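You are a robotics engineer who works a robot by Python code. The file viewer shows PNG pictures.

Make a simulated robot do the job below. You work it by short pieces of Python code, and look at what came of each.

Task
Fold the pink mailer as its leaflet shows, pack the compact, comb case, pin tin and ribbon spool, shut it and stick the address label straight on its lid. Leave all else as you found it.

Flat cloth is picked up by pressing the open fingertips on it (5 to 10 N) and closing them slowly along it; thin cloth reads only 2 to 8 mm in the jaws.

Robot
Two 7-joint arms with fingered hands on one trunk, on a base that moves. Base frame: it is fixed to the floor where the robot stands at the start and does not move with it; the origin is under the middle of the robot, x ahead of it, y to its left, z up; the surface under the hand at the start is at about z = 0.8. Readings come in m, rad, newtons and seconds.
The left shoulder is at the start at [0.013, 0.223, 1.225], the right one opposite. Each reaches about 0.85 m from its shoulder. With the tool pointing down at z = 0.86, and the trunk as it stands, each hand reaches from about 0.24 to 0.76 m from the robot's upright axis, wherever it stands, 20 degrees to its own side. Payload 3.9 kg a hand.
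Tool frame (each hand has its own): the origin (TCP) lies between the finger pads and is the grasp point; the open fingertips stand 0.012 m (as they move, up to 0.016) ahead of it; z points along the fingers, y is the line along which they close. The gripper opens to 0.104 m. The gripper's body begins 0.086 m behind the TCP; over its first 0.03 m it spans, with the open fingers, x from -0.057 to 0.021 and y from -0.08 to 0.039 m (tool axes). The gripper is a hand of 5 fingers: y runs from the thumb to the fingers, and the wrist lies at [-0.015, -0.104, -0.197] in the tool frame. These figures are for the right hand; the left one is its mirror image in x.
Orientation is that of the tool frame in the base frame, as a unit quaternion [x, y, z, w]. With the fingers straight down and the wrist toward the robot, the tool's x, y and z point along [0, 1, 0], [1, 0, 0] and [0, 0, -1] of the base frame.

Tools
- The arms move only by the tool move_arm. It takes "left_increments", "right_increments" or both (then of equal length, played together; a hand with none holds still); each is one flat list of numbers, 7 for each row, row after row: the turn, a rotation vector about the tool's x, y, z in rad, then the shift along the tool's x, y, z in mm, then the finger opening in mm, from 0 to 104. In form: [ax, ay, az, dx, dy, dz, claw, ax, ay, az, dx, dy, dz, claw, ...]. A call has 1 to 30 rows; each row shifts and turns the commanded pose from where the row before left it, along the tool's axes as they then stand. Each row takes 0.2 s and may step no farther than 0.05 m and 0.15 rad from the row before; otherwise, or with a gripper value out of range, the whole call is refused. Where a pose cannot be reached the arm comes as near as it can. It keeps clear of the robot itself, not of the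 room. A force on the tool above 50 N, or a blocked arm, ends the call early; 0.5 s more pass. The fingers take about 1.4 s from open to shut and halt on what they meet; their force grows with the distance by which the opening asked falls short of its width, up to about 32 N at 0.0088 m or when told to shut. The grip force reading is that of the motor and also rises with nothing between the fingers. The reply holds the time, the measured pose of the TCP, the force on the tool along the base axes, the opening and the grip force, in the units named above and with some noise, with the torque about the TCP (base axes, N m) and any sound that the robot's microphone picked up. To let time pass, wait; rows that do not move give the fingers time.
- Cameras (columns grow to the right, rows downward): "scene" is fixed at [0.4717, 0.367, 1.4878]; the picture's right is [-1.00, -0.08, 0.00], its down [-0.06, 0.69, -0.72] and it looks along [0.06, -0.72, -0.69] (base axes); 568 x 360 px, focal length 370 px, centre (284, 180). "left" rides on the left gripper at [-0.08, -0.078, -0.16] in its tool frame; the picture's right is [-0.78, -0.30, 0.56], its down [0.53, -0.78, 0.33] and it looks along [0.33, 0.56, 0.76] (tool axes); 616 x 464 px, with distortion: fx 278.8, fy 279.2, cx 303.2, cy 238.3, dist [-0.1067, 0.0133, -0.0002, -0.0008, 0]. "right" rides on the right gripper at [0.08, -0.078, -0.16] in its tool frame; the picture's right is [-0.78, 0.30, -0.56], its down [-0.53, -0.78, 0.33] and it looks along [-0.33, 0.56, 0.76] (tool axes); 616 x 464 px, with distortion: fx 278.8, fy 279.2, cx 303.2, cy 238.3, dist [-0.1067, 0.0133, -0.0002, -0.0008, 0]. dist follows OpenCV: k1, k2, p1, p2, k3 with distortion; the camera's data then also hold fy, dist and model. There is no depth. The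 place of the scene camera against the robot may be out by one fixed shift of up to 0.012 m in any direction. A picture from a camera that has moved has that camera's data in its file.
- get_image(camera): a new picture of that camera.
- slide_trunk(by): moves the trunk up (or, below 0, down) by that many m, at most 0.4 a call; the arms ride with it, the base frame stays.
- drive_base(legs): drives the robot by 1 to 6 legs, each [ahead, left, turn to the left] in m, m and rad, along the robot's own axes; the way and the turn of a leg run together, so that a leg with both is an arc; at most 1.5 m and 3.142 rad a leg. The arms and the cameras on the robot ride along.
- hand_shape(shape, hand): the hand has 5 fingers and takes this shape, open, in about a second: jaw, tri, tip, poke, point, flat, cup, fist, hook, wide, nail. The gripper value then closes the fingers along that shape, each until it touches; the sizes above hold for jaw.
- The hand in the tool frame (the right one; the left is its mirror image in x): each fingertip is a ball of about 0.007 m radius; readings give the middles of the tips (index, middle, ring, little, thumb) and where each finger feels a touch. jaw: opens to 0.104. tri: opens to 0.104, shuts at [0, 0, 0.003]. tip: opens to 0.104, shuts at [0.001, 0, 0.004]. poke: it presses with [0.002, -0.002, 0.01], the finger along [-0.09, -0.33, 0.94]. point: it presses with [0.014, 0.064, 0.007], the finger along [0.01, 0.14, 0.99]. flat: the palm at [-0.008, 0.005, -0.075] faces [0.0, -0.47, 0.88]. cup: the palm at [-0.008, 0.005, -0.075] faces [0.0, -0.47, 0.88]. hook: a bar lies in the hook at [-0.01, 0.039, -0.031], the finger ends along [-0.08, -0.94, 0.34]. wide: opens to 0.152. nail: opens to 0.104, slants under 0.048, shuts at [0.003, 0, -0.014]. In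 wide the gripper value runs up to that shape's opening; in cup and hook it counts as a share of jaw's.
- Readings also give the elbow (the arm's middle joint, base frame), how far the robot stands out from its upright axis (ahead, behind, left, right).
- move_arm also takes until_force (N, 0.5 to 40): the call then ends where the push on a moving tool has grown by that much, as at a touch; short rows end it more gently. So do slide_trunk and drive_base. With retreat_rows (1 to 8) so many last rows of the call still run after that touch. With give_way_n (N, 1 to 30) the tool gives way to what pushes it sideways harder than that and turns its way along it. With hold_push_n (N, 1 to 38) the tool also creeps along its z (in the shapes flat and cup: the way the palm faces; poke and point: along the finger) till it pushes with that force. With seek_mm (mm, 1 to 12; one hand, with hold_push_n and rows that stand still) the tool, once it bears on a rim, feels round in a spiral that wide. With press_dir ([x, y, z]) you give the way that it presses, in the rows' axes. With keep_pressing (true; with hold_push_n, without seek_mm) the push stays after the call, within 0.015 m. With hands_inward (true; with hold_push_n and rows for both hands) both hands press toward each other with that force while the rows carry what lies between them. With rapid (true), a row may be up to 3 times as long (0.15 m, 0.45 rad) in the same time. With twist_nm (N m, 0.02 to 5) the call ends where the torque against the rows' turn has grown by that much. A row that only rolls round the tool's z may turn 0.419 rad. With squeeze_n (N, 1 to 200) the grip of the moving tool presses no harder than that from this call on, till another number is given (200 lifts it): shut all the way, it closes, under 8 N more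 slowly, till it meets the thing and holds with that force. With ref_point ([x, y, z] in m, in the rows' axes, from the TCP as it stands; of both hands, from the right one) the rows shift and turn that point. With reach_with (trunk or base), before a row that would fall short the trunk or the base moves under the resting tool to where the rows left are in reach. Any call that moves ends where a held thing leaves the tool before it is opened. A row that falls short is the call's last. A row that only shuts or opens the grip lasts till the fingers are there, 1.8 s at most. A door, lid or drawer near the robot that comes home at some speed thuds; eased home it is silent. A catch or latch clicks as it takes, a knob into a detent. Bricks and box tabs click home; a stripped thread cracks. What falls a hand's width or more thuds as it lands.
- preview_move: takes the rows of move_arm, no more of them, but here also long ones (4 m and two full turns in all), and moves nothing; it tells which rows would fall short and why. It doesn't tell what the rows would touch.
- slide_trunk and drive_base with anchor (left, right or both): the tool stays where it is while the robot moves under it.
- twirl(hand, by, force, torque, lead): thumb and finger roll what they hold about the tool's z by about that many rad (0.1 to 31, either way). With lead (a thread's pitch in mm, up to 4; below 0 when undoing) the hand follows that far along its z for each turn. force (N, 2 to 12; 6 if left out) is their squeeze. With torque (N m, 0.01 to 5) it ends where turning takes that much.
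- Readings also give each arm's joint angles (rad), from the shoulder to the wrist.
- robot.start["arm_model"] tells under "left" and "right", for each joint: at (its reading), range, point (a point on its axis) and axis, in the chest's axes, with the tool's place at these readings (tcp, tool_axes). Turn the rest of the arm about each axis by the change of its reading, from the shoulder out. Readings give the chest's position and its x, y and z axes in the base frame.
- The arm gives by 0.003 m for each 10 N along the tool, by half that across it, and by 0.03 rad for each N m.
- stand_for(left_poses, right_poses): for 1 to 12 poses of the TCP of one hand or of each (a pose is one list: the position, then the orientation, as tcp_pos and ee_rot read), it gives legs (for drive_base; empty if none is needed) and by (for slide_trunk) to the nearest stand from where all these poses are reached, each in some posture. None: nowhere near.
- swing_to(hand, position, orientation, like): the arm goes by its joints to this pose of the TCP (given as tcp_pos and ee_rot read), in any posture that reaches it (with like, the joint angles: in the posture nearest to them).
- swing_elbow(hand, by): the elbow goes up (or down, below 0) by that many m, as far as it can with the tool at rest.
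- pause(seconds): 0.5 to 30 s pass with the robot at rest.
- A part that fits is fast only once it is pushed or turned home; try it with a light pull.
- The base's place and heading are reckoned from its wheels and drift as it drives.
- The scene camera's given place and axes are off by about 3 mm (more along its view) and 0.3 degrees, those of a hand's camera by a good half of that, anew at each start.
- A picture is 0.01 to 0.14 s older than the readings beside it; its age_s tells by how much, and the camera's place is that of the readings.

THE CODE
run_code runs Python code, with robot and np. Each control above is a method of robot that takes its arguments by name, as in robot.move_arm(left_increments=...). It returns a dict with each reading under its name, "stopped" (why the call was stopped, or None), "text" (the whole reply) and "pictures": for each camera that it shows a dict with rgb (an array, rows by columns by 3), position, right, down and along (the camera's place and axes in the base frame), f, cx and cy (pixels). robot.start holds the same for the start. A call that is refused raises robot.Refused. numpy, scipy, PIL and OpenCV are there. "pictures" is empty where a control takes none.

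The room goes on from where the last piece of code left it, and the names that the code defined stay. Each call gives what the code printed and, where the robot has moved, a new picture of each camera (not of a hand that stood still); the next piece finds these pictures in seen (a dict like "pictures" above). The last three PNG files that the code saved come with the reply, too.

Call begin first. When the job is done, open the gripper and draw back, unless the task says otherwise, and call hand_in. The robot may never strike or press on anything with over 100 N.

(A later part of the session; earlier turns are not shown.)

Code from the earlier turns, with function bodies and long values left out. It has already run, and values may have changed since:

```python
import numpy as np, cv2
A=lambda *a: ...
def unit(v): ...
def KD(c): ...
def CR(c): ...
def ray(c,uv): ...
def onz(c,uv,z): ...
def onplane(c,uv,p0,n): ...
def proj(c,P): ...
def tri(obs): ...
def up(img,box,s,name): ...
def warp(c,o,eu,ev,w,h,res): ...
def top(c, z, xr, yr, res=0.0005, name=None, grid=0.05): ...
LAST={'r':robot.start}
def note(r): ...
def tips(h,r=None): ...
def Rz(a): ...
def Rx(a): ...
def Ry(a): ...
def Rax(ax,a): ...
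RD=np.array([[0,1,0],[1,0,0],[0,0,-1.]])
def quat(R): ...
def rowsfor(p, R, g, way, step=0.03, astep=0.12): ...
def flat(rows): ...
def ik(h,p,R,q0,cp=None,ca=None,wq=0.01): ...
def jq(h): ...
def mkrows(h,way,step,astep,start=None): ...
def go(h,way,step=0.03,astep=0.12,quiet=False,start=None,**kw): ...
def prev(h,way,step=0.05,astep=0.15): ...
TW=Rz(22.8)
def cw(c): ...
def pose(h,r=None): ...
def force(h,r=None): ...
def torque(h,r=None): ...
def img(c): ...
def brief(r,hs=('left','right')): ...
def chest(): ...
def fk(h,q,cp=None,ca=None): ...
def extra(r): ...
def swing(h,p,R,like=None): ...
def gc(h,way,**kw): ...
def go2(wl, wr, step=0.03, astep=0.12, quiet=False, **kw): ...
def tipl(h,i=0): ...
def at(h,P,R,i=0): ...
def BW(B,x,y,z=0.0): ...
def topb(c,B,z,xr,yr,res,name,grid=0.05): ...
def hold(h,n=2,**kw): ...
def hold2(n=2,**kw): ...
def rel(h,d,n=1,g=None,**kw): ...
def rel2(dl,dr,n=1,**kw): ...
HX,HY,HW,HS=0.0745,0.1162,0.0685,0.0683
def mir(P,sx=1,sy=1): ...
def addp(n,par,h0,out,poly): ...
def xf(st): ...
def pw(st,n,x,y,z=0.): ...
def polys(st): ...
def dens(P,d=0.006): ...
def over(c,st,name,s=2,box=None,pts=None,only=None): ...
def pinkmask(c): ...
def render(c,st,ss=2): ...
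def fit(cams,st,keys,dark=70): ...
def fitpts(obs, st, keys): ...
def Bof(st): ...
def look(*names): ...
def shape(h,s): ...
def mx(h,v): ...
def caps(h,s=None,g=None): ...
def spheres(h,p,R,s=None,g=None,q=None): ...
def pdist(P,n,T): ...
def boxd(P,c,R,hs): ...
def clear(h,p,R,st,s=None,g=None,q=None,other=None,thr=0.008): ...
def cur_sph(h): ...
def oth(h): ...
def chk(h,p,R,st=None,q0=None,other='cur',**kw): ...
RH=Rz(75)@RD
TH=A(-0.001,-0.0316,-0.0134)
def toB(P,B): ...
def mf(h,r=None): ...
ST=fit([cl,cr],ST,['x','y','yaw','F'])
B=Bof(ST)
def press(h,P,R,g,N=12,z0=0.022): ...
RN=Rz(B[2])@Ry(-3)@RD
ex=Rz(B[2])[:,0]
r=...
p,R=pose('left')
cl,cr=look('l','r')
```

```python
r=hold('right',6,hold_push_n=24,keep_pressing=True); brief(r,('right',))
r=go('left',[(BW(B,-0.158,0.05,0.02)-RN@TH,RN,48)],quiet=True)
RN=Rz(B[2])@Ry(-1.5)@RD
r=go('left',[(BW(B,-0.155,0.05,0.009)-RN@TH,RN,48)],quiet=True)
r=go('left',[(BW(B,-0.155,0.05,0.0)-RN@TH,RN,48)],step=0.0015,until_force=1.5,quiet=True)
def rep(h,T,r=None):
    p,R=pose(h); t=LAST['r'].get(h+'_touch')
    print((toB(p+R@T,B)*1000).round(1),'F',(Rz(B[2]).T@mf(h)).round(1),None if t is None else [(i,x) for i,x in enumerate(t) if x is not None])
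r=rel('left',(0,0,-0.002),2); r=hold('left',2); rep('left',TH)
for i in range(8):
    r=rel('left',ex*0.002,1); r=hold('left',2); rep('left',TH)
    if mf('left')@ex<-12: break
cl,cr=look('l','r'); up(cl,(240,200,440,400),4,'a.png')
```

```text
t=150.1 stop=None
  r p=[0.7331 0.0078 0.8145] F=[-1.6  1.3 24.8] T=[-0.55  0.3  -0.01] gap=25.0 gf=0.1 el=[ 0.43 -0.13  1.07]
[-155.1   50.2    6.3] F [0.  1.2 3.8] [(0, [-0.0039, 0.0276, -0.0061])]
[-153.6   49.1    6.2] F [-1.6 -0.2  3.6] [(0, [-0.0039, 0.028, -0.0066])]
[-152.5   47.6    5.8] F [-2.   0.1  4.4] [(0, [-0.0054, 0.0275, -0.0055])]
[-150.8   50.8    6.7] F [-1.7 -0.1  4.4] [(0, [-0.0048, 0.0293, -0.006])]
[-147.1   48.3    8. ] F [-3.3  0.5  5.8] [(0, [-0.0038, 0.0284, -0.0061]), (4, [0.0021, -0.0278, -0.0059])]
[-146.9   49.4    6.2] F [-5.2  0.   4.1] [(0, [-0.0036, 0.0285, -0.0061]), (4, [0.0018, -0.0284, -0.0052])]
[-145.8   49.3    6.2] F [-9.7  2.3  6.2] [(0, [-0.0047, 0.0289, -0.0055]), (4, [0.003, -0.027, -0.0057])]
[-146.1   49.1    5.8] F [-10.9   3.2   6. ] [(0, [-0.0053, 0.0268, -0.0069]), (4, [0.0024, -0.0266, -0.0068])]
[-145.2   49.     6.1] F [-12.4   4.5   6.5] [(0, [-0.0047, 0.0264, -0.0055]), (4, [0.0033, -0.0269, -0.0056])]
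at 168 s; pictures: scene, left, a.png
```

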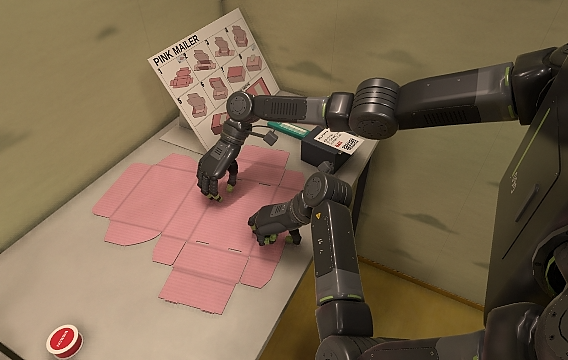

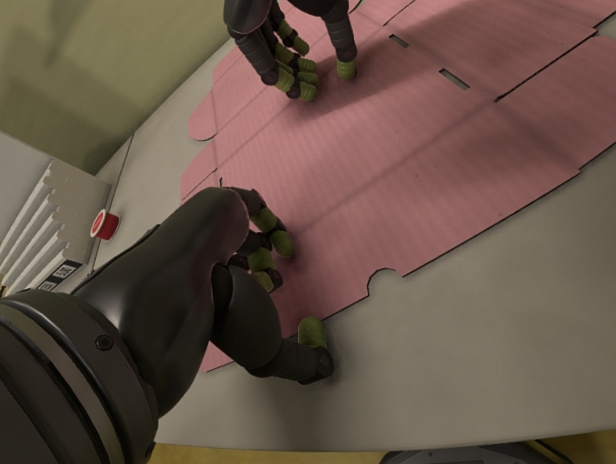

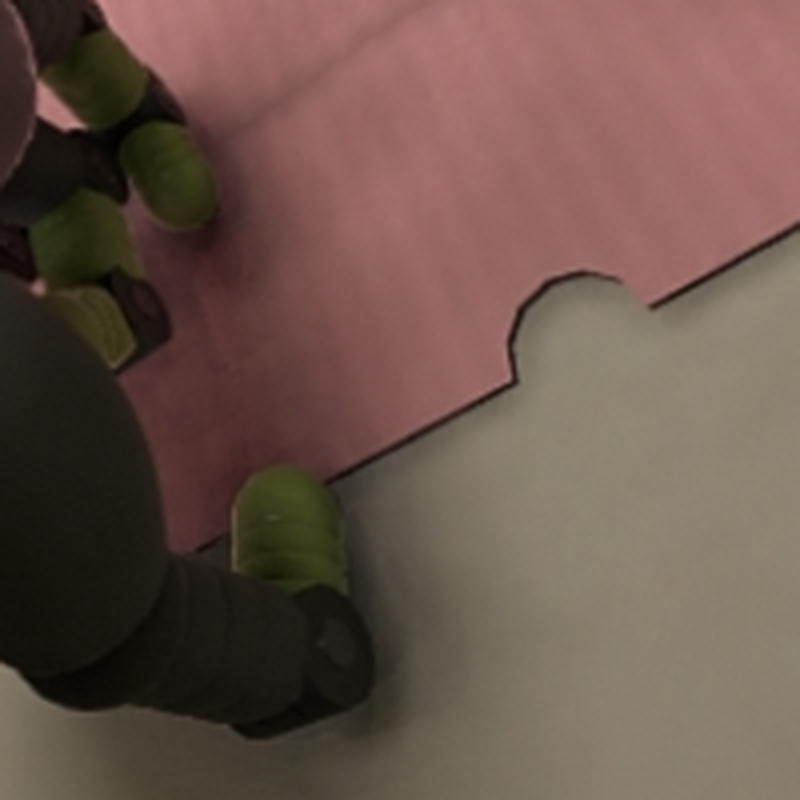

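```python
for i in range(6):
    r=rel('left',ex*(0.0002+0.00015*i)+A(0,0,0.002),1); r=hold('left',2); rep('left',TH)
    if mf('left')@ex>-1.0: break
brief(r)
cl,cr=look('l','r'); up(cl,(240,200,440,400),4,'a.png')
```

```text
[-143.8   49.8    6.7] F [-12.9   4.5   4.9] [(0, [-0.0038, 0.0285, -0.0062]), (4, [0.0022, -0.0274, -0.0059])]
[-143.6   50.4    8.4] F [-11.    3.5   2.1] [(0, [-0.0038, 0.0302, -0.005]), (4, [0.002, -0.0268, -0.0064])]
[-142.2   51.     7.3] F [-10.6   3.5  -0.4] [(4, [0.0035, -0.0268, -0.0058])]
[-142.6   49.7    9.3] F [-11.1   4.9  -0.4] [(4, [0.0029, -0.0268, -0.0061])]
[-141.5   51.5   10.7] F [-11.2   5.1  -0.8] [(4, [0.0019, -0.027, -0.0058])]
[-136.4   49.2   15.8] F [0.1 0.3 0.2] None
t=176.6 stop=None
  l p=[0.5636 0.0657 0.8052] F=[-0.7 -0.8 -0.1] T=[ 0.01 -0.01 -0.02] gap=48.0 gf=0.1 el=[0.3  0.31 0.94]
  r p=[0.7365 0.0078 0.8149] F=[ 5.6 -0.5 22.8] T=[-0.31  0.14  0.04] gap=27.0 gf=0.1 el=[ 0.43 -0.13  1.08]
at 177 s; pictures: scene, left, a.png
```

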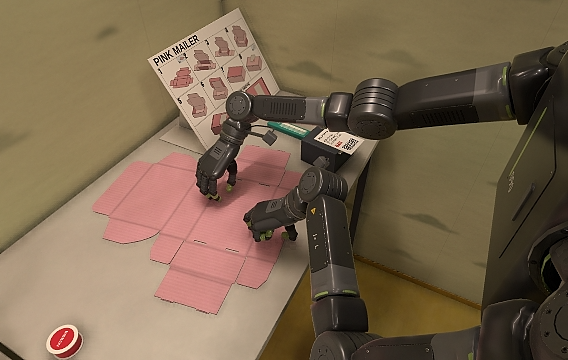

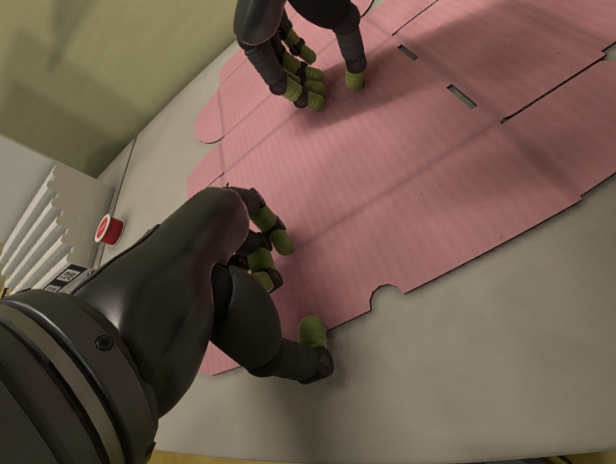

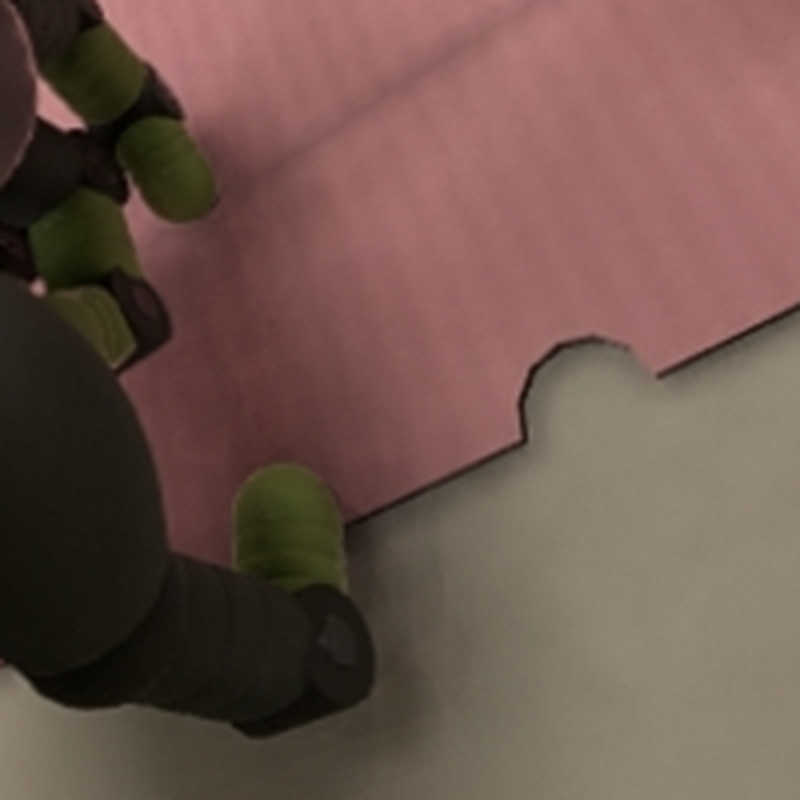

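```python
r=rel('left',-ex*0.025+A(0,0,0.003),2)
cl,cr=look('l','r'); ST=fit([cl,cr],ST,['x','y','yaw','F']); print(ST); B=Bof(ST)
RN=Rz(B[2])@Ry(-3.5)@RD; ex=Rz(B[2])[:,0]
r=go('left',[(BW(B,-0.156,0.03,0.011)-RN@TH,RN,48)],quiet=True)
r=go('left',[(BW(B,-0.156,0.03,0.0)-RN@TH,RN,48)],step=0.0015,until_force=2,quiet=True); r=hold('left',2); rep('left',TH)
p,R=pose('left')
r=go('left',[(p+ex*0.016,R,48)],step=0.002,until_force=4,quiet=True); rep('left',TH)
cl0,=look('l')
p,R=pose('left'); W=[(p+ex*0.002,R,48,1)]
for k,h in enumerate((0.007,0.014,0.021,0.028)):
    W.append((p+ex*(0.0685-np.sqrt(0.0685**2-h*h)+0.003+0.0007*k)+A(0,0,h),R,48,1))
r=go('left',W); rep('left',TH)
cl,cr=look('l','r'); up(cl0,(240,200,440,400),4,'a.png'); up(cl,(240,200,440,400),4,'b.png')
```

```text
{'x': 0.6834, 'y': 0.0418, 'yaw': 10.7266, 'F': 4.8683}
[-156.8   30.1    4.9] F [ 0.1 -0.1  0.8] [(4, [0.0017, -0.0261, -0.0061])]
[-149.3   29.2    6. ] F [-2.8  0.7  1.2] [(4, [0.0006, -0.027, -0.0072])]
t=184.3 stop=None
  l p=[0.5758 0.0536 0.8233] F=[ 1.3 -0.4  0.6] T=[ 0.    0.02 -0.02] gap=46.1 gf=0.1 el=[0.32 0.31 0.96]
    err mm [ 2.   1.7 -1.3] deg 0.4 q [ 0.6  -0.02 -1.06  1.52 -0.16 -1.58  1.21]
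    > right_still pressing with: 24
    > right_touch: [[0.0108, 0.0213, 0.0119], -, -, -, [0.004, -0.0244, 0.0121]]
[-135.9   30.7   32.7] F [ 1.2 -0.7  0.6] None
at 184 s; pictures: scene, left, a.png, b.png
```

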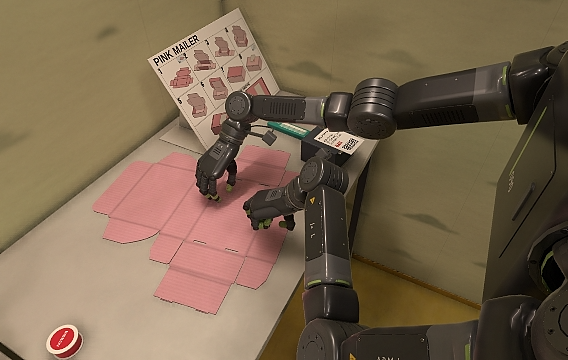

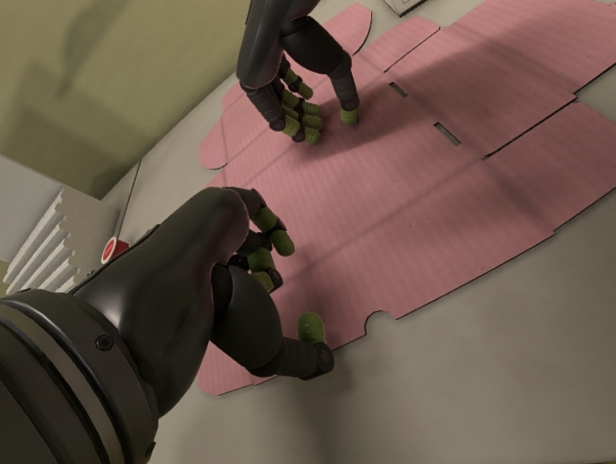

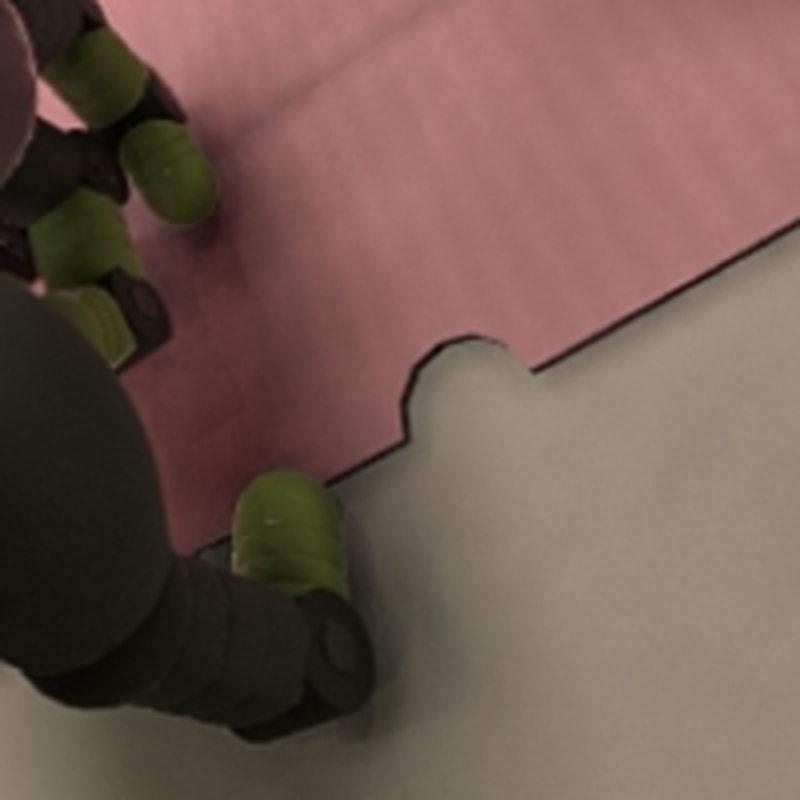

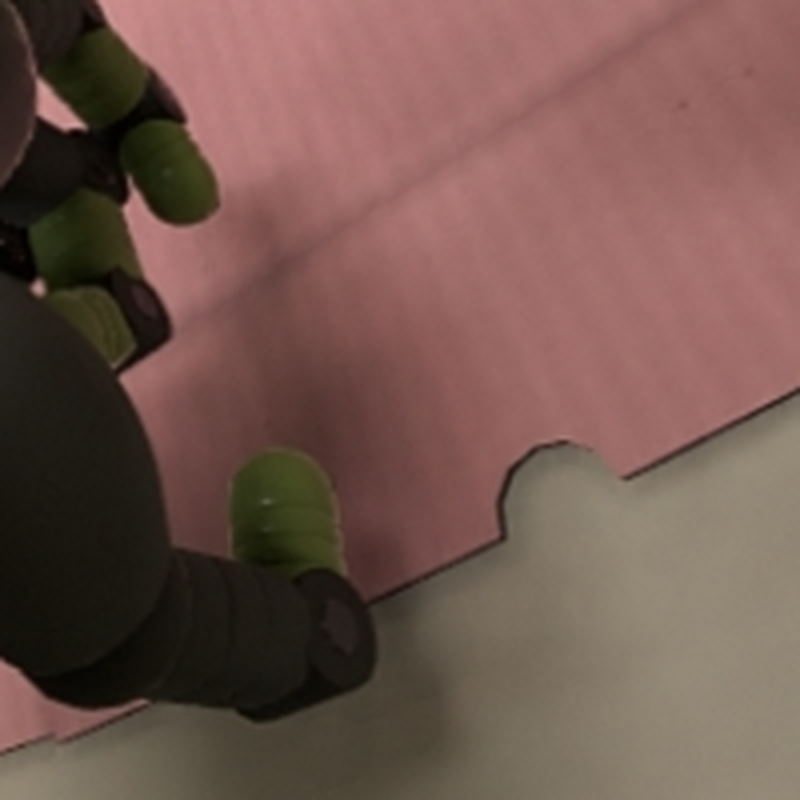

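```python
r=rel('left',-ex*0.035+A(0,0,-0.005),2)
cl,cr=look('l','r'); ST=fit([cl,cr],ST,['x','y','yaw','F']); print(ST); B=Bof(ST)
print(fit([cl],ST,['x','y','yaw','F']))
over(cl,ST,'a.png',4,(300,20,616,350)); up(cl,(400,50,616,250),5,'b.png')
```

```text
{'x': 0.6833, 'y': 0.042, 'yaw': 9.9678, 'F': 3.1889}
{'x': 0.6839, 'y': 0.0415, 'yaw': 10.0932, 'F': 0.9876}
at 185 s; pictures: scene, left, a.png, b.png
```

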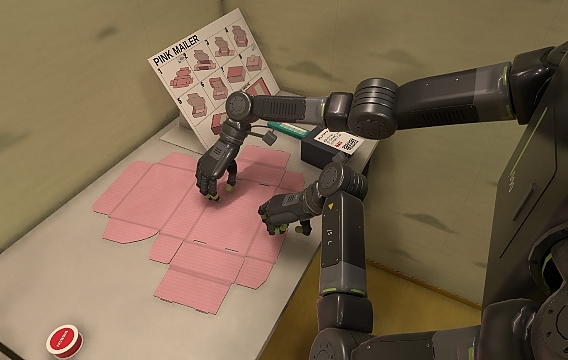

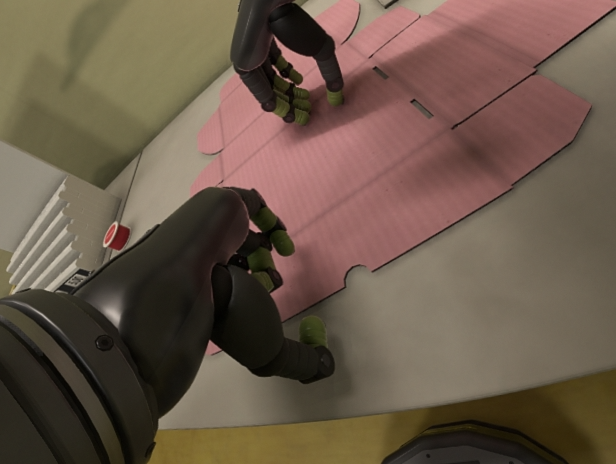

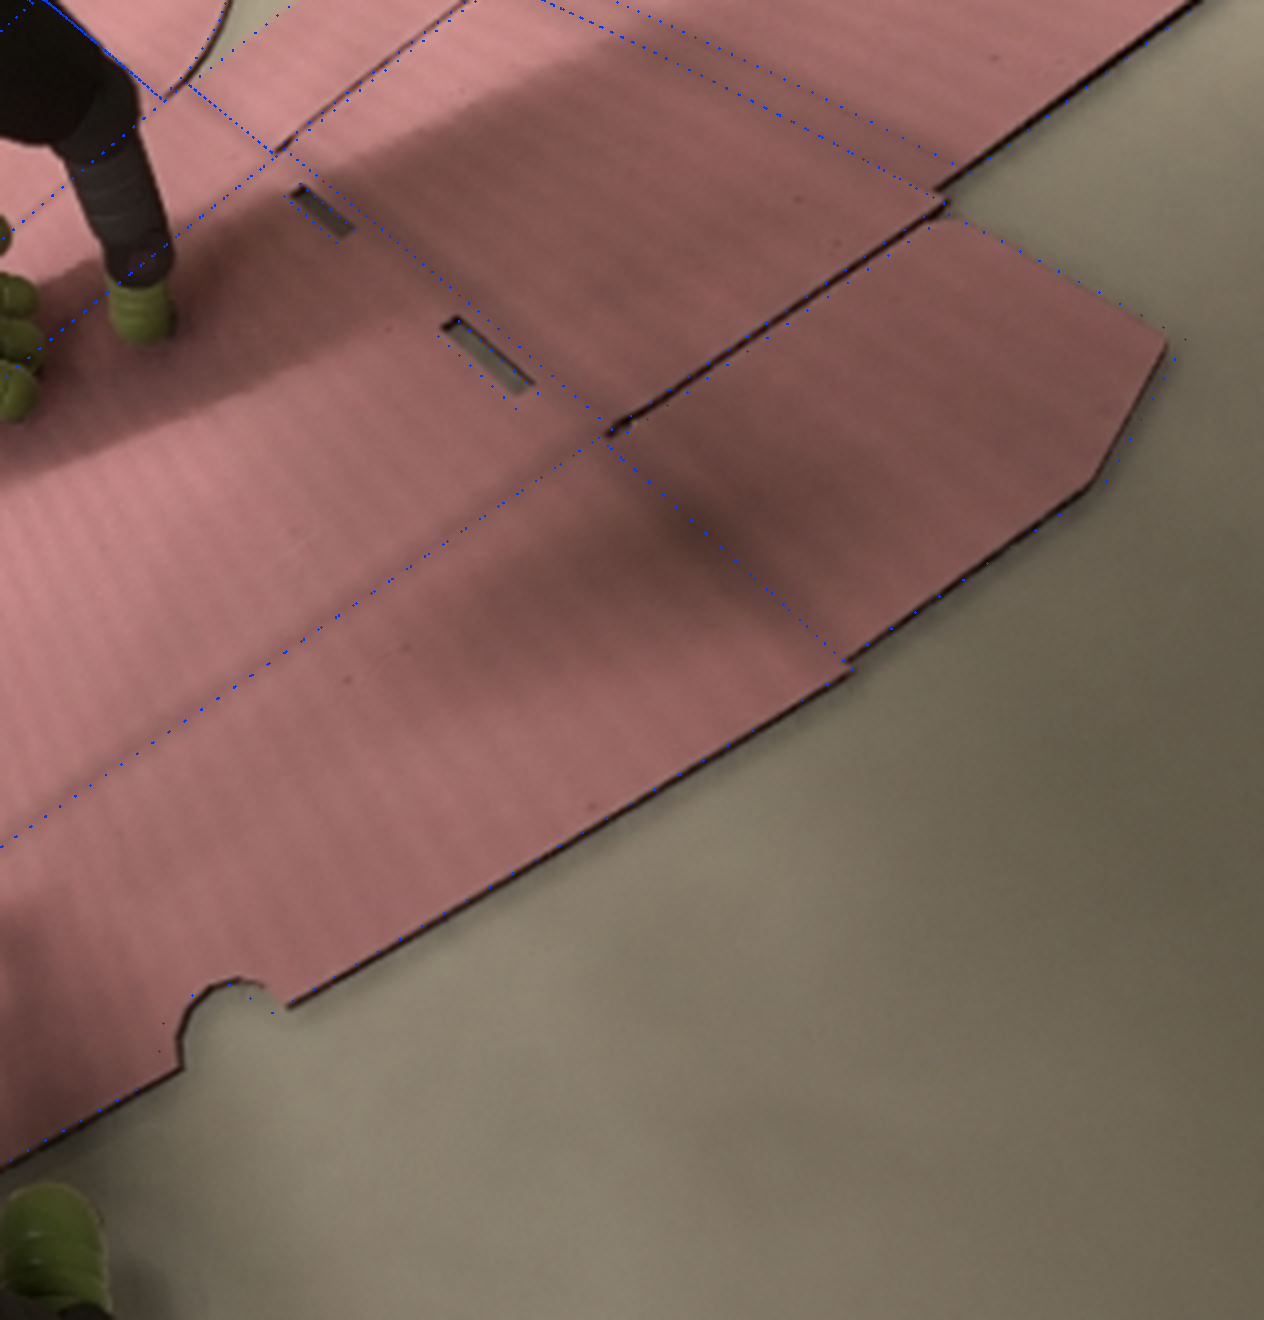

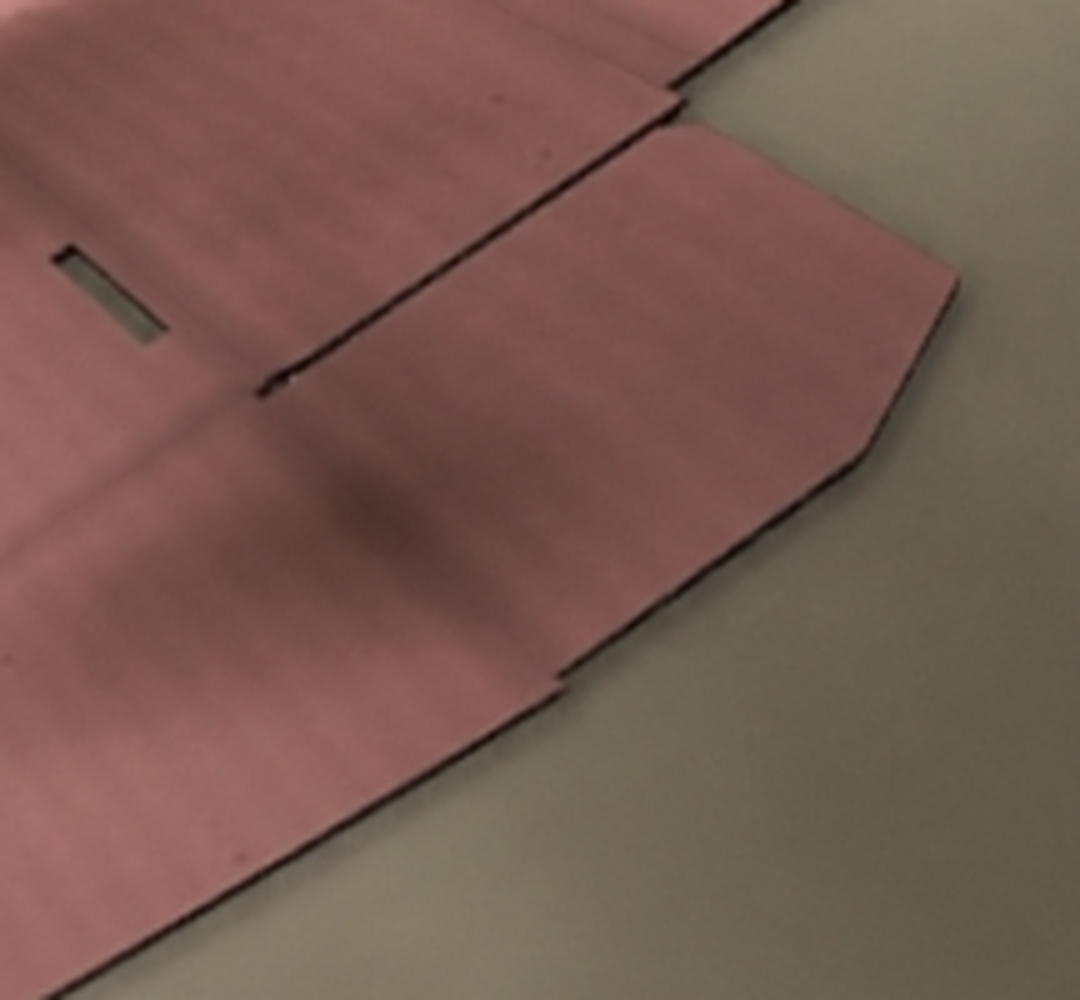

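```python
r=rel2((0,0.03,0.06),(0,-0.02,0.06),4)
shape('left','poke'); shape('right','poke')
PK={'right':A(0.0026,0.0003,0.0034),'left':A(-0.0026,0.0003,0.0034)}
cl,cr,cs=look('l','r','s'); ST['F']=0; ST=fit([cl,cr],ST,['x','y','yaw']); print(ST); B=Bof(ST)
RL=Rz(-5)@Ry(-19)@RD; RR=Rz(25)@Ry(-19)@RD
PL=BW(B,0.083,0.196,0.005); PR=BW(B,0.083,-0.194,0.005)
chk('left',PL-RL@PK['left'],RL,ST); chk('right',PR-RR@PK['right'],RR,ST)
r=go2([(PL+A(0,0,0.07)-RL@PK['left'],RL)],[(PR+A(0,0,0.07)-RR@PK['right'],RR)])
r=go2([(PL+A(0,0,0.012)-RL@PK['left'],RL)],[(PR+A(0,0,0.012)-RR@PK['right'],RR)])
```

```text
left poke tips [[-0.0017, 0.0049, 0.0043], [0.009, -0.0032, -0.0435], [0.0249, -0.007, -0.0521], [0.038, -0.0076, -0.0553], [-0.0119, -0.0001, -0.0373]]
right poke tips [[0.0024, 0.0057, 0.0051], [-0.0085, -0.0029, -0.0411], [-0.0239, -0.0068, -0.0513], [-0.0383, -0.0082, -0.0551], [0.0111, 0.0015, -0.0388]]
{'x': 0.6828, 'y': 0.0402, 'yaw': 10.6237, 'F': 0}
  p [0.727 0.251 0.81 ] ik 0.0mm 0.0deg [ 0.7   0.45 -0.98  1.37  0.05 -0.78  0.95] el [0.33 0.46 1.  ] {'f0-eKL': 6, 'f0-SL': 7, 'f0-TL': 5, 'f0-IL': 4, 'f0-table': 0}
  p [ 0.8   -0.138  0.81 ] ik 0.0mm 0.0deg [ 0.74  0.25 -0.12  0.79  0.94 -0.72 -0.85] el [ 0.36 -0.19  1.  ] {'f0-eKR': 4, 'f0-SR': 6, 'f0-TR': 4, 'f0-IR': 4, 'f0-table': 0}
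t=193.4 stop=None
  l p=[0.7266 0.251  0.8797] F=[ 0.  -0.1  0.1] T=[ 0.    0.02 -0.02] gap=0.1 gf=0.0 el=[0.33 0.47 1.01]
  r p=[ 0.7993 -0.1379  0.8796] F=[ 0.3  0.1 -0.4] T=[ 0.03 -0.02 -0.02] gap=0.0 gf=0.1 el=[ 0.36 -0.21  1.  ]
    err [array([-0.5,  0.1, -0.4]), array([-0.7,  0.2, -0.5])]
t=195.1 stop=None
  l p=[0.7286 0.2512 0.822 ] F=[-0.3  0.2 -0.2] T=[ 0.01 -0.01 -0.01] gap=0.1 gf=0.0 el=[0.32 0.46 0.99]
  r p=[ 0.8001 -0.1361  0.8245] F=[-0.4  0.  -0.2] T=[ 0.03 -0.02  0.  ] gap=0.0 gf=0.1 el=[ 0.36 -0.2   1.  ]
    err [array([ 1.5,  0.3, -0.1]), array([0.2, 2.1, 2.4])]
at 195 s; pictures: scene, right, left
```

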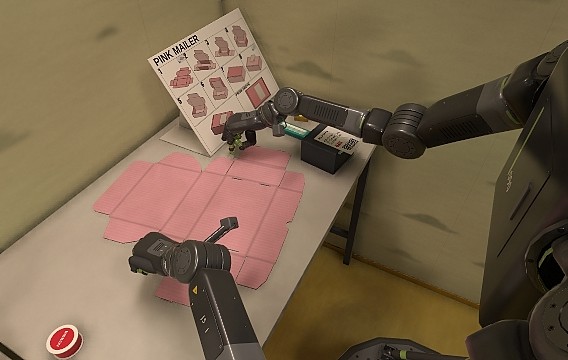

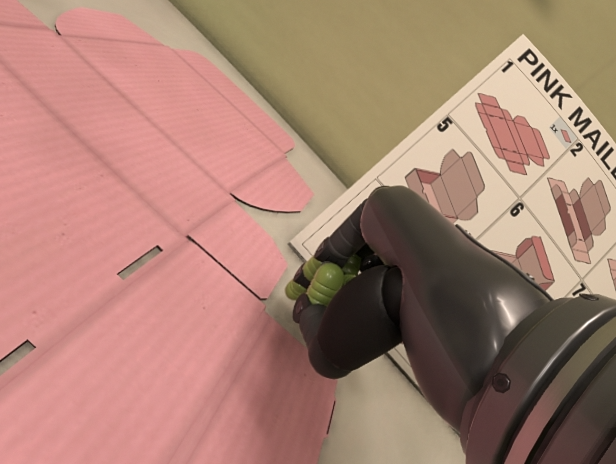

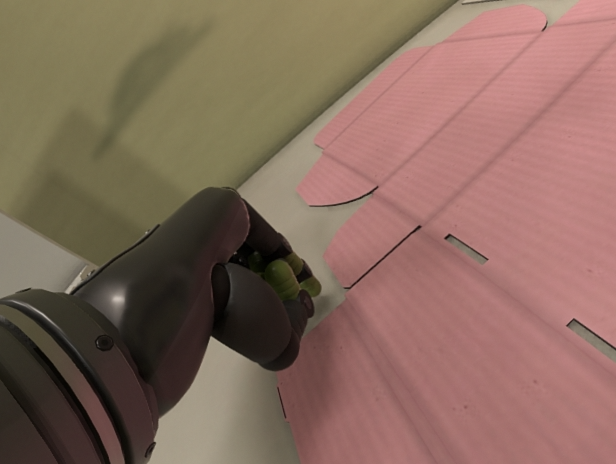

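```python
r=go('left',[(PL+A(0,0,-0.006)-RL@PK['left'],RL)],step=0.002,until_force=2)
r=go('right',[(PR+A(0,0,-0.006)-RR@PK['right'],RR)],step=0.002,until_force=2)
r=hold2(4,hold_push_n=3); brief(r); extra(r)
pl,_=pose('left'); pr,_=pose('right')
r=go2([(pl+A(0,0.066,0),None)],[(pr+A(0,0.066,0),None)],step=0.006,hold_push_n=3)
cl,cr,cs=look('l','r','s'); g=dict(ST); g['y']+=0.06; g=fit([cs],g,['x','y','yaw']); print(g); ST=fit([cl,cr],g,['x','y','yaw']); print(ST); B=Bof(ST)
for h in PK: p,R=pose(h); print(toB(p+R@PK[h],B))
```

```text
t=197.3 stop=stopped in row 8 (left hand): the force on the tool changed by as much as was asked; the commanded pose now lies on the row's line, as far along as the tool got
  l p=[0.7258 0.2504 0.8091] F=[-0.2 -0.9 -0.2] T=[-0.02  0.02 -0.02] gap=0.1 gf=0.0 el=[0.32 0.46 0.99]
    err mm [-1.3 -0.4  5. ] deg 0.3 q [ 0.65  0.43 -0.89  1.38  0.05 -0.77  0.88]
    > stopped in row 8 (left hand): the force on the tool changed by as much as was asked; the commanded pose now lies on the row's line, as far along as the tool got
t=199.9 stop=stopped in row 10 (right hand): the force on the tool changed by as much as was asked; the commanded pose now lies on the row's line, as far along as the tool got
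  r p=[ 0.8005 -0.1377  0.8093] F=[0.1 0.3 1. ] T=[0.01 0.01 0.04] gap=0.0 gf=0.0 el=[ 0.36 -0.2   1.  ]
    err mm [0.5 0.5 5.2] deg 0.3 q [ 0.74  0.26 -0.16  0.8   0.96 -0.71 -0.82]
    > left_touch: [[-0.0045, 0.0039, 0.0109], -, -, -, -]
    > right_touch: [[0.0035, 0.0013, 0.0101], -, -, -, -]
    > stopped in row 10 (right hand): the force on the tool changed by as much as was asked; the commanded pose now lies on the row's line, as far along as the tool got
t=201.2 stop=None
  l p=[0.7254 0.2505 0.809 ] F=[-1.1 -0.8  4. ] T=[-0.05  0.03  0.  ] gap=0.1 gf=0.1 el=[0.32 0.46 0.98]
  r p=[ 0.7999 -0.139   0.809 ] F=[-0.3 -0.6  3.3] T=[ 0.01 -0.02  0.01] gap=0.0 gf=0.1 el=[ 0.36 -0.19  1.  ]
    > left_mean force: [-0.41, -0.18, 2.21]
    > left_touch: [[-0.0047, 0.0024, 0.0094], -, -, -, -]
    > right_mean force: [-0.03, 0.37, 2.14]
    > right_touch: [[0.0036, 0.0054, 0.011], -, -, -, -]
t=204.0 stop=None
  l p=[0.7249 0.3183 0.8086] F=[-0.6 -0.2  1.3] T=[ 0.02 -0.04 -0.04] gap=0.1 gf=0.0 el=[0.3  0.49 1.  ]
  r p=[ 0.8011 -0.0723  0.8085] F=[-0.3 -1.5  4.6] T=[-0.03 -0.02  0.02] gap=0.0 gf=0.1 el=[ 0.36 -0.17  0.99]
    err [array([-0.5,  1.8, -0.4]), array([ 1.3,  0.7, -0.5])]
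    > left_touch: [[-0.0034, -0.0031, 0.0084], -, -, -, -]
    > right_touch: [[0.0048, 0.0016, 0.0102], -, -, -, -]
{'x': 0.6685, 'y': 0.0919, 'yaw': 13.81, 'F': 0}
{'x': 0.6729, 'y': 0.091, 'yaw': 13.8052, 'F': 0}
[ 0.0864 -0.1864  0.0034]
[0.1052 0.2054 0.0035]
at 204 s; pictures: scene, right, left
```

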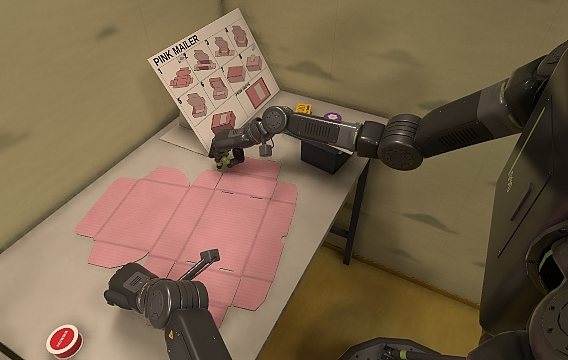

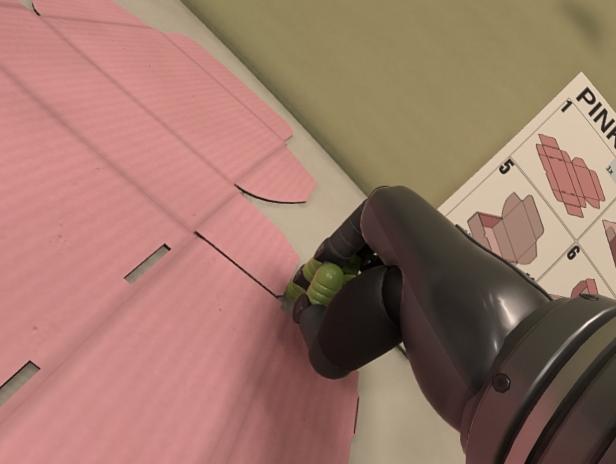

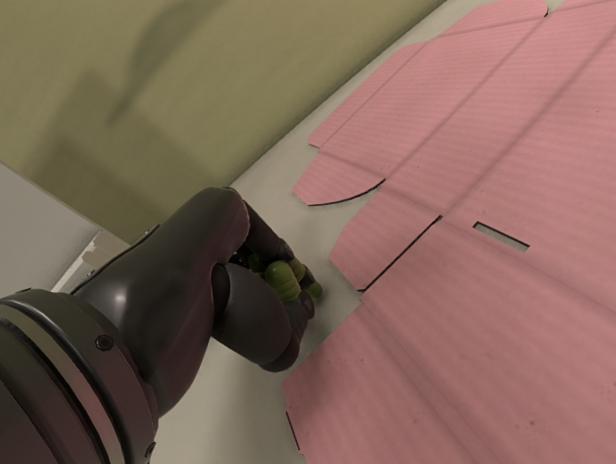

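```python
def dragto(Bs,ql,qr):
    wl=[];wr=[]
    Rl=pose('left')[1]; Rr=pose('right')[1]; zl=pose('left')[0][2]; zr=pose('right')[0][2]
    for b in Bs:
        a=BW(b,*ql)-Rl@PK['left']; a[2]=zl; c=BW(b,*qr)-Rr@PK['right']; c[2]=zr
        wl.append((a,Rl)); wr.append((c,Rr))
    return go2(wl,wr,step=0.007,hold_push_n=3)
Bt=(0.612,0.122,5.0)
r=dragto([B,(0.655,0.10,10),Bt],(0.076,0.197),(0.077,-0.186))
cl,cr,cs=look('l','r','s'); g=dict(ST); g.update(x=Bt[0],y=Bt[1],yaw=Bt[2]); g=fit([cs],g,['x','y','yaw']); print(g); ST=fit([cl,cr],g,['x','y','yaw']); print(ST); B=Bof(ST)
for h in PK: p,R=pose(h); print(toB(p+R@PK[h],B))
```

```text
t=208.3 stop=None
  l p=[0.6696 0.3276 0.8094] F=[ 0.3 -0.1  2.9] T=[-0.04 -0.01  0.01] gap=0.1 gf=0.1 el=[0.25 0.52 0.99]
  r p=[ 0.7051 -0.0597  0.8086] F=[ 2.  -0.   3.7] T=[ 0.03 -0.01 -0.09] gap=0.0 gf=0.1 el=[ 0.26 -0.18  0.93]
    err [array([ 0.2, -0. ,  0.8]), array([ 0.4, -0.2,  0.1])]
    > left_touch: [[-0.0037, 0.0051, 0.0114], -, -, -, -]
    > right_touch: [[0.0052, -0.0006, 0.0079], -, -, -, -]
{'x': 0.6113, 'y': 0.1269, 'yaw': 4.2859, 'F': 0}
{'x': 0.6156, 'y': 0.1249, 'yaw': 4.3125, 'F': 0}
[ 0.0758 -0.1879  0.0035]
[0.07   0.1952 0.0043]
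at 208 s; pictures: scene, right, left
```

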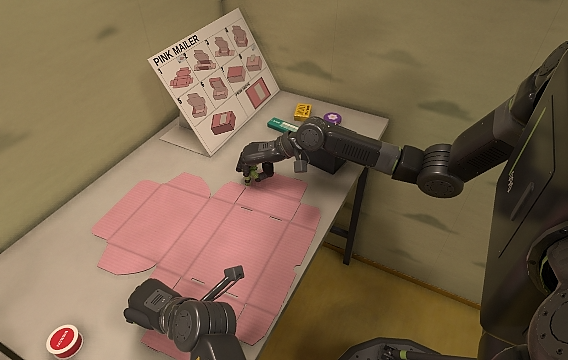

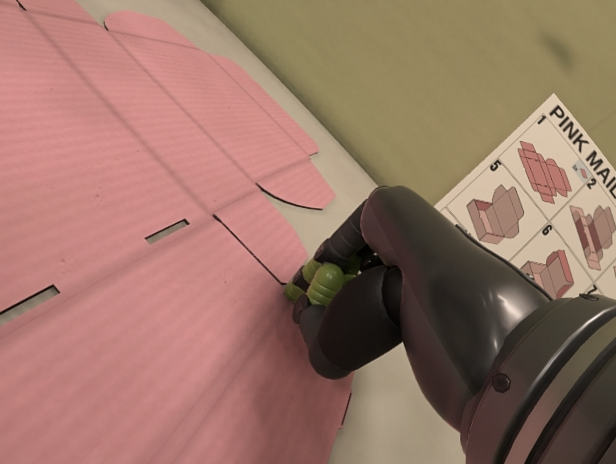

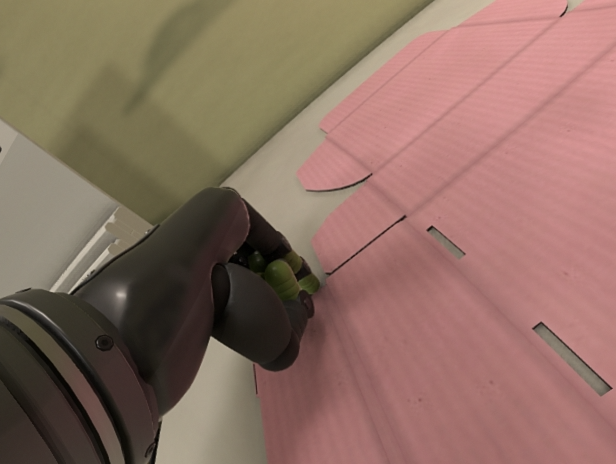

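```python
Bt=(0.510,0.135,0.0)
r=dragto([(0.57,0.132,1.0),Bt],(0.072,0.197),(0.076,-0.187))
r=rel2((0.005,0.01,0.08),(0.005,-0.005,0.1),5)
cl,cr,cs=look('l','r','s'); g=dict(ST); g.update(x=Bt[0],y=Bt[1],yaw=Bt[2]); g=fit([cs],g,['x','y','yaw']); print(g); ST=fit([cl,cr],g,['x','y','yaw']); print(ST); B=Bof(ST)
```

```text
t=212.6 stop=None
  l p=[0.5796 0.3347 0.81  ] F=[ 0.5 -0.6  1.4] T=[-0.03 -0.    0.04] gap=0.1 gf=0.1 el=[0.19 0.56 0.99]
  r p=[ 0.5841 -0.0559  0.808 ] F=[ 1.4 -0.5  2.4] T=[ 0.   -0.03 -0.02] gap=0.0 gf=0.0 el=[ 0.15 -0.2   0.91]
    err [array([-1.3,  0. ,  0.6]), array([-1.7, -1. , -0.6])]
    > left_touch: [[-0.0066, -0.0075, 0.0079], -, -, -, -]
    > right_touch: [[0.0034, 0.0027, 0.0094], -, -, -, -]
{'x': 0.4997, 'y': 0.1347, 'yaw': 2.2979, 'F': 0}
{'x': 0.505, 'y': 0.1361, 'yaw': 1.6351, 'F': 0}
at 215 s; pictures: scene, right, left
```

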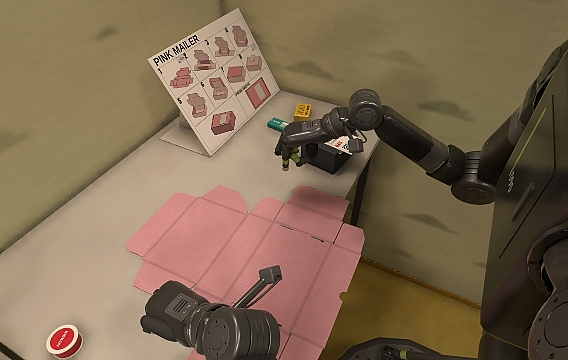

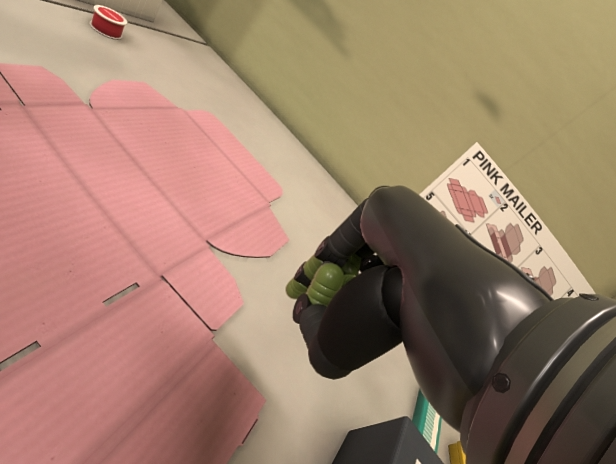

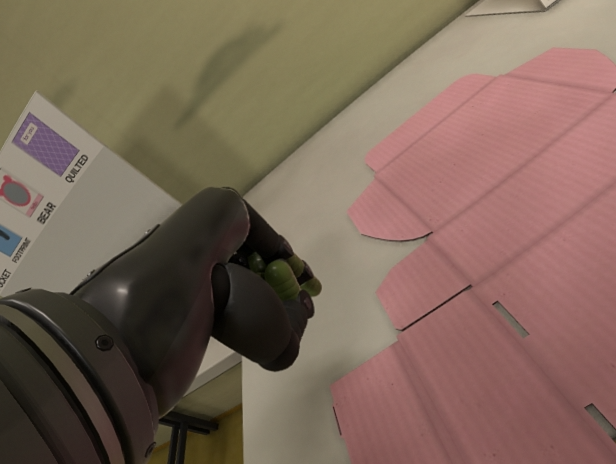

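```python
r=rel2((0.03,0,0.04),(0.03,0,0.04),3)
r=note(robot.drive_base(legs=[[-0.12,0.025,0.0]])); brief(r); print(r['robot x, y, heading'],TW@A(r['robot x, y, heading'][0],r['robot x, y, heading'][1],0)); extra(r)
shape('right','jaw'); shape('left','nail')
cl,cr,cs=look('l','r','s'); ST=fit([cl,cr],ST,['x','y','yaw']); print(ST,fit([cs],ST,['x','y','yaw'])); B=Bof(ST)
RH=Rz(70)@RD; PH=BW(B,0.035,-0.045)
qh=chk('right',PH+A(0,0,0.013),RH,ST,g=24); oh=spheres('right',PH+A(0,0,0.013),RH,g=24,q=qh)
def arcF(a,r=0.054,off=0.009,y=0.05):
    a=np.radians(a); return BW(B,-HX-r*np.cos(a)-off*np.sin(a),y,r*np.sin(a)-off*np.cos(a)-0.001)
q=None
for a,t in ((-5,25),(20,20),(45,15),(70,10),(90,10),(115,10)):
    RN=Rz(-10)@Ry(-t)@RD; s=dict(ST); s['F']=max(a,0)
    q=chk('left',arcF(a)-RN@TH,RN,s,q0=q,other=oh,g=48)
```

```text
t=217.9 stop=None
  l p=[0.4968 0.3691 0.9271] F=[ 0.8 -0.1 -0.3] T=[-0.01 -0.05  0.01] gap=0.1 gf=0.1 el=[0.12 0.6  1.04]
  r p=[ 0.4982 -0.0368  0.945 ] F=[ 0.4 -0.4  0.3] T=[-0.04  0.01 -0.01] gap=0.0 gf=0.2 el=[ 0.12 -0.18  0.93]
[0.0447, 0.1208, -0.388] [-0.0056  0.1287  0.    ]
right jaw tips [[0.0058, 0.0547, 0.0044], [-0.0112, 0.0555, 0.0043], [-0.0273, 0.0544, 0.0012], [-0.0429, 0.0481, -0.0135], [0.0004, -0.0559, 0.0039]]
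left nail tips [[-0.001, 0.0533, 0.004], [0.0091, -0.0037, -0.0474], [0.0246, -0.0074, -0.0551], [0.0374, -0.0089, -0.0621], [0.0002, -0.0549, 0.0024]]
{'x': 0.5066, 'y': 0.1351, 'yaw': 1.4839, 'F': 0} {'x': 0.5002, 'y': 0.1344, 'yaw': 2.3736, 'F': 0}
  p [0.543 0.091 0.815] ik 0.0mm 0.0deg [ 0.69  0.05 -0.36  1.1   0.78 -1.34 -0.94] el [ 0.23 -0.1   0.98] {'f0-base': 2, 'thumb-base': 2, 'f1-base': 1, 'f2-base': 5, 'f2-K': 7, 'f0-table': 4, 'thumb-table': 4, 'f1-table': 3, 'f2-table': 7}
  p [0.412 0.177 0.789] ik 0.0mm 0.0deg [ 0.19  0.42 -0.98  1.89 -0.53 -0.97  1.11] el [0.07 0.47 0.92] {'f0-base': -2, 'f0-F': -2, 'thenar-F': 8, 'thumb-F': -3}
  p [0.411 0.177 0.809] ik 0.0mm 0.0deg [ 0.26  0.42 -0.98  1.96 -0.36 -1.1   1.  ] el [0.09 0.48 0.93] {'thumb-F': 0}
  p [0.42  0.177 0.828] ik 0.0mm 0.0deg [ 0.34  0.4  -0.95  1.98 -0.18 -1.22  0.91] el [0.11 0.47 0.93] {'thumb-F': 1}
  p [0.437 0.178 0.841] ik 0.0mm 0.0deg [ 0.43  0.37 -0.92  1.94 -0.03 -1.31  0.84] el [0.14 0.46 0.94] {'thumb-F': -2}
  p [0.455 0.178 0.847] ik 0.0mm 0.0deg [ 0.47  0.36 -0.9   1.9   0.01 -1.3   0.82] el [0.15 0.46 0.95] {'thumb-F': -4}
  p [0.479 0.179 0.846] ik 0.0mm 0.0deg [ 0.51  0.34 -0.89  1.82  0.04 -1.26  0.79] el [0.17 0.45 0.95] {'thumb-F': -5}
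at 220 s; pictures: scene, right, left
```

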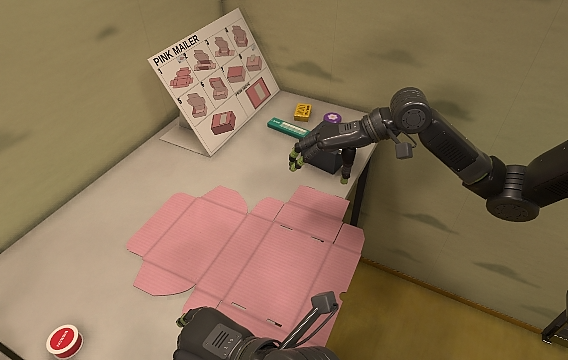

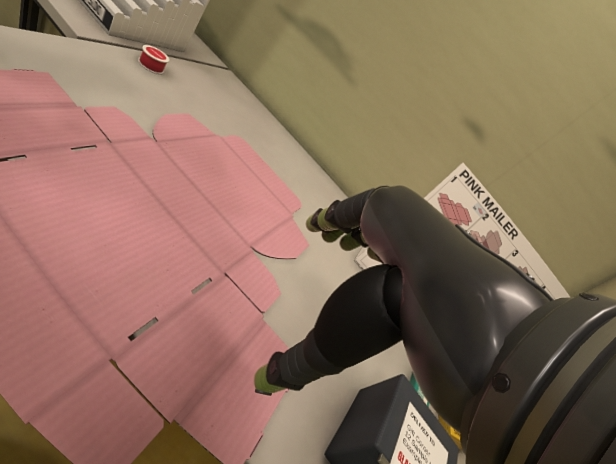

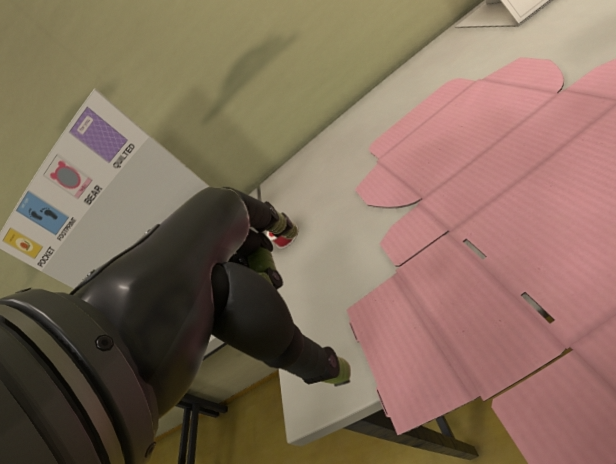

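```python
src=open('lib7.py').read().replace("t=g/2+.004; z=","t=g/2+.007; z=").replace("SHP={'left':'point','right':'point'}\n","")
open('lib7.py','w').write(src); exec(src)
r=go('right',[(PH+A(0,-0.02,0.08),RH,24)],quiet=True)
press('right',PH,RH,24,12)
def RNt(t,yaw=-10): return Rz(yaw)@Ry(-t)@RD
r=go('left',[(BW(B,-0.165,0.05,0.06)-RNt(32)@TH,RNt(32),48)])
r=go('left',[(BW(B,-0.165,0.05,-0.016)-RNt(32)@TH,RNt(32),48)],step=0.01,until_force=4)
cl0,=look('l'); over(cl0,ST,'a.png')
```

```text
t=229.4 stop=None
  r p=[0.5429 0.0947 0.8137] F=[-0.3 -1.5  9.3] T=[0.06 0.06 0.03] gap=22.0 gf=0.0 el=[ 0.24 -0.12  0.99]
    [[0.01, 0.0112, 0.0096], [-0.0071, 0.0117, 0.0103], None, None, [0.0054, -0.0124, 0.0103]]
t=231.6 stop=None
  l p=[0.3727 0.1739 0.8671] F=[0.3 0.  0.9] T=[-0.02 -0.02  0.  ] gap=48.0 gf=0.1 el=[0.05 0.49 0.92]
    err mm [-1.2 -2.  -0.3] deg 0.5 q [ 0.11  0.46 -1.    2.17 -0.66 -1.1   1.06]
    > right_still pressing with: 12
    > right_touch: [[0.0098, 0.0233, 0.0119], -, -, -, [0.0021, -0.0248, 0.0122]]
t=235.2 stop=None
  l p=[0.3737 0.1775 0.7899] F=[ 1.4 -0.5 -0.3] T=[0.01 0.01 0.01] gap=48.0 gf=0.1 el=[0.03 0.48 0.92]
    err mm [-0.2  1.6 -1.5] deg 0.4 q [ 0.04  0.44 -1.    1.94 -0.84 -0.91  1.27]
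    > right_still pressing with: 12
    > right_touch: [[0.0099, 0.0198, 0.0125], -, -, -, [0.0048, -0.0244, 0.0118]]
at 235 s; pictures: scene, right, left, a.png
```

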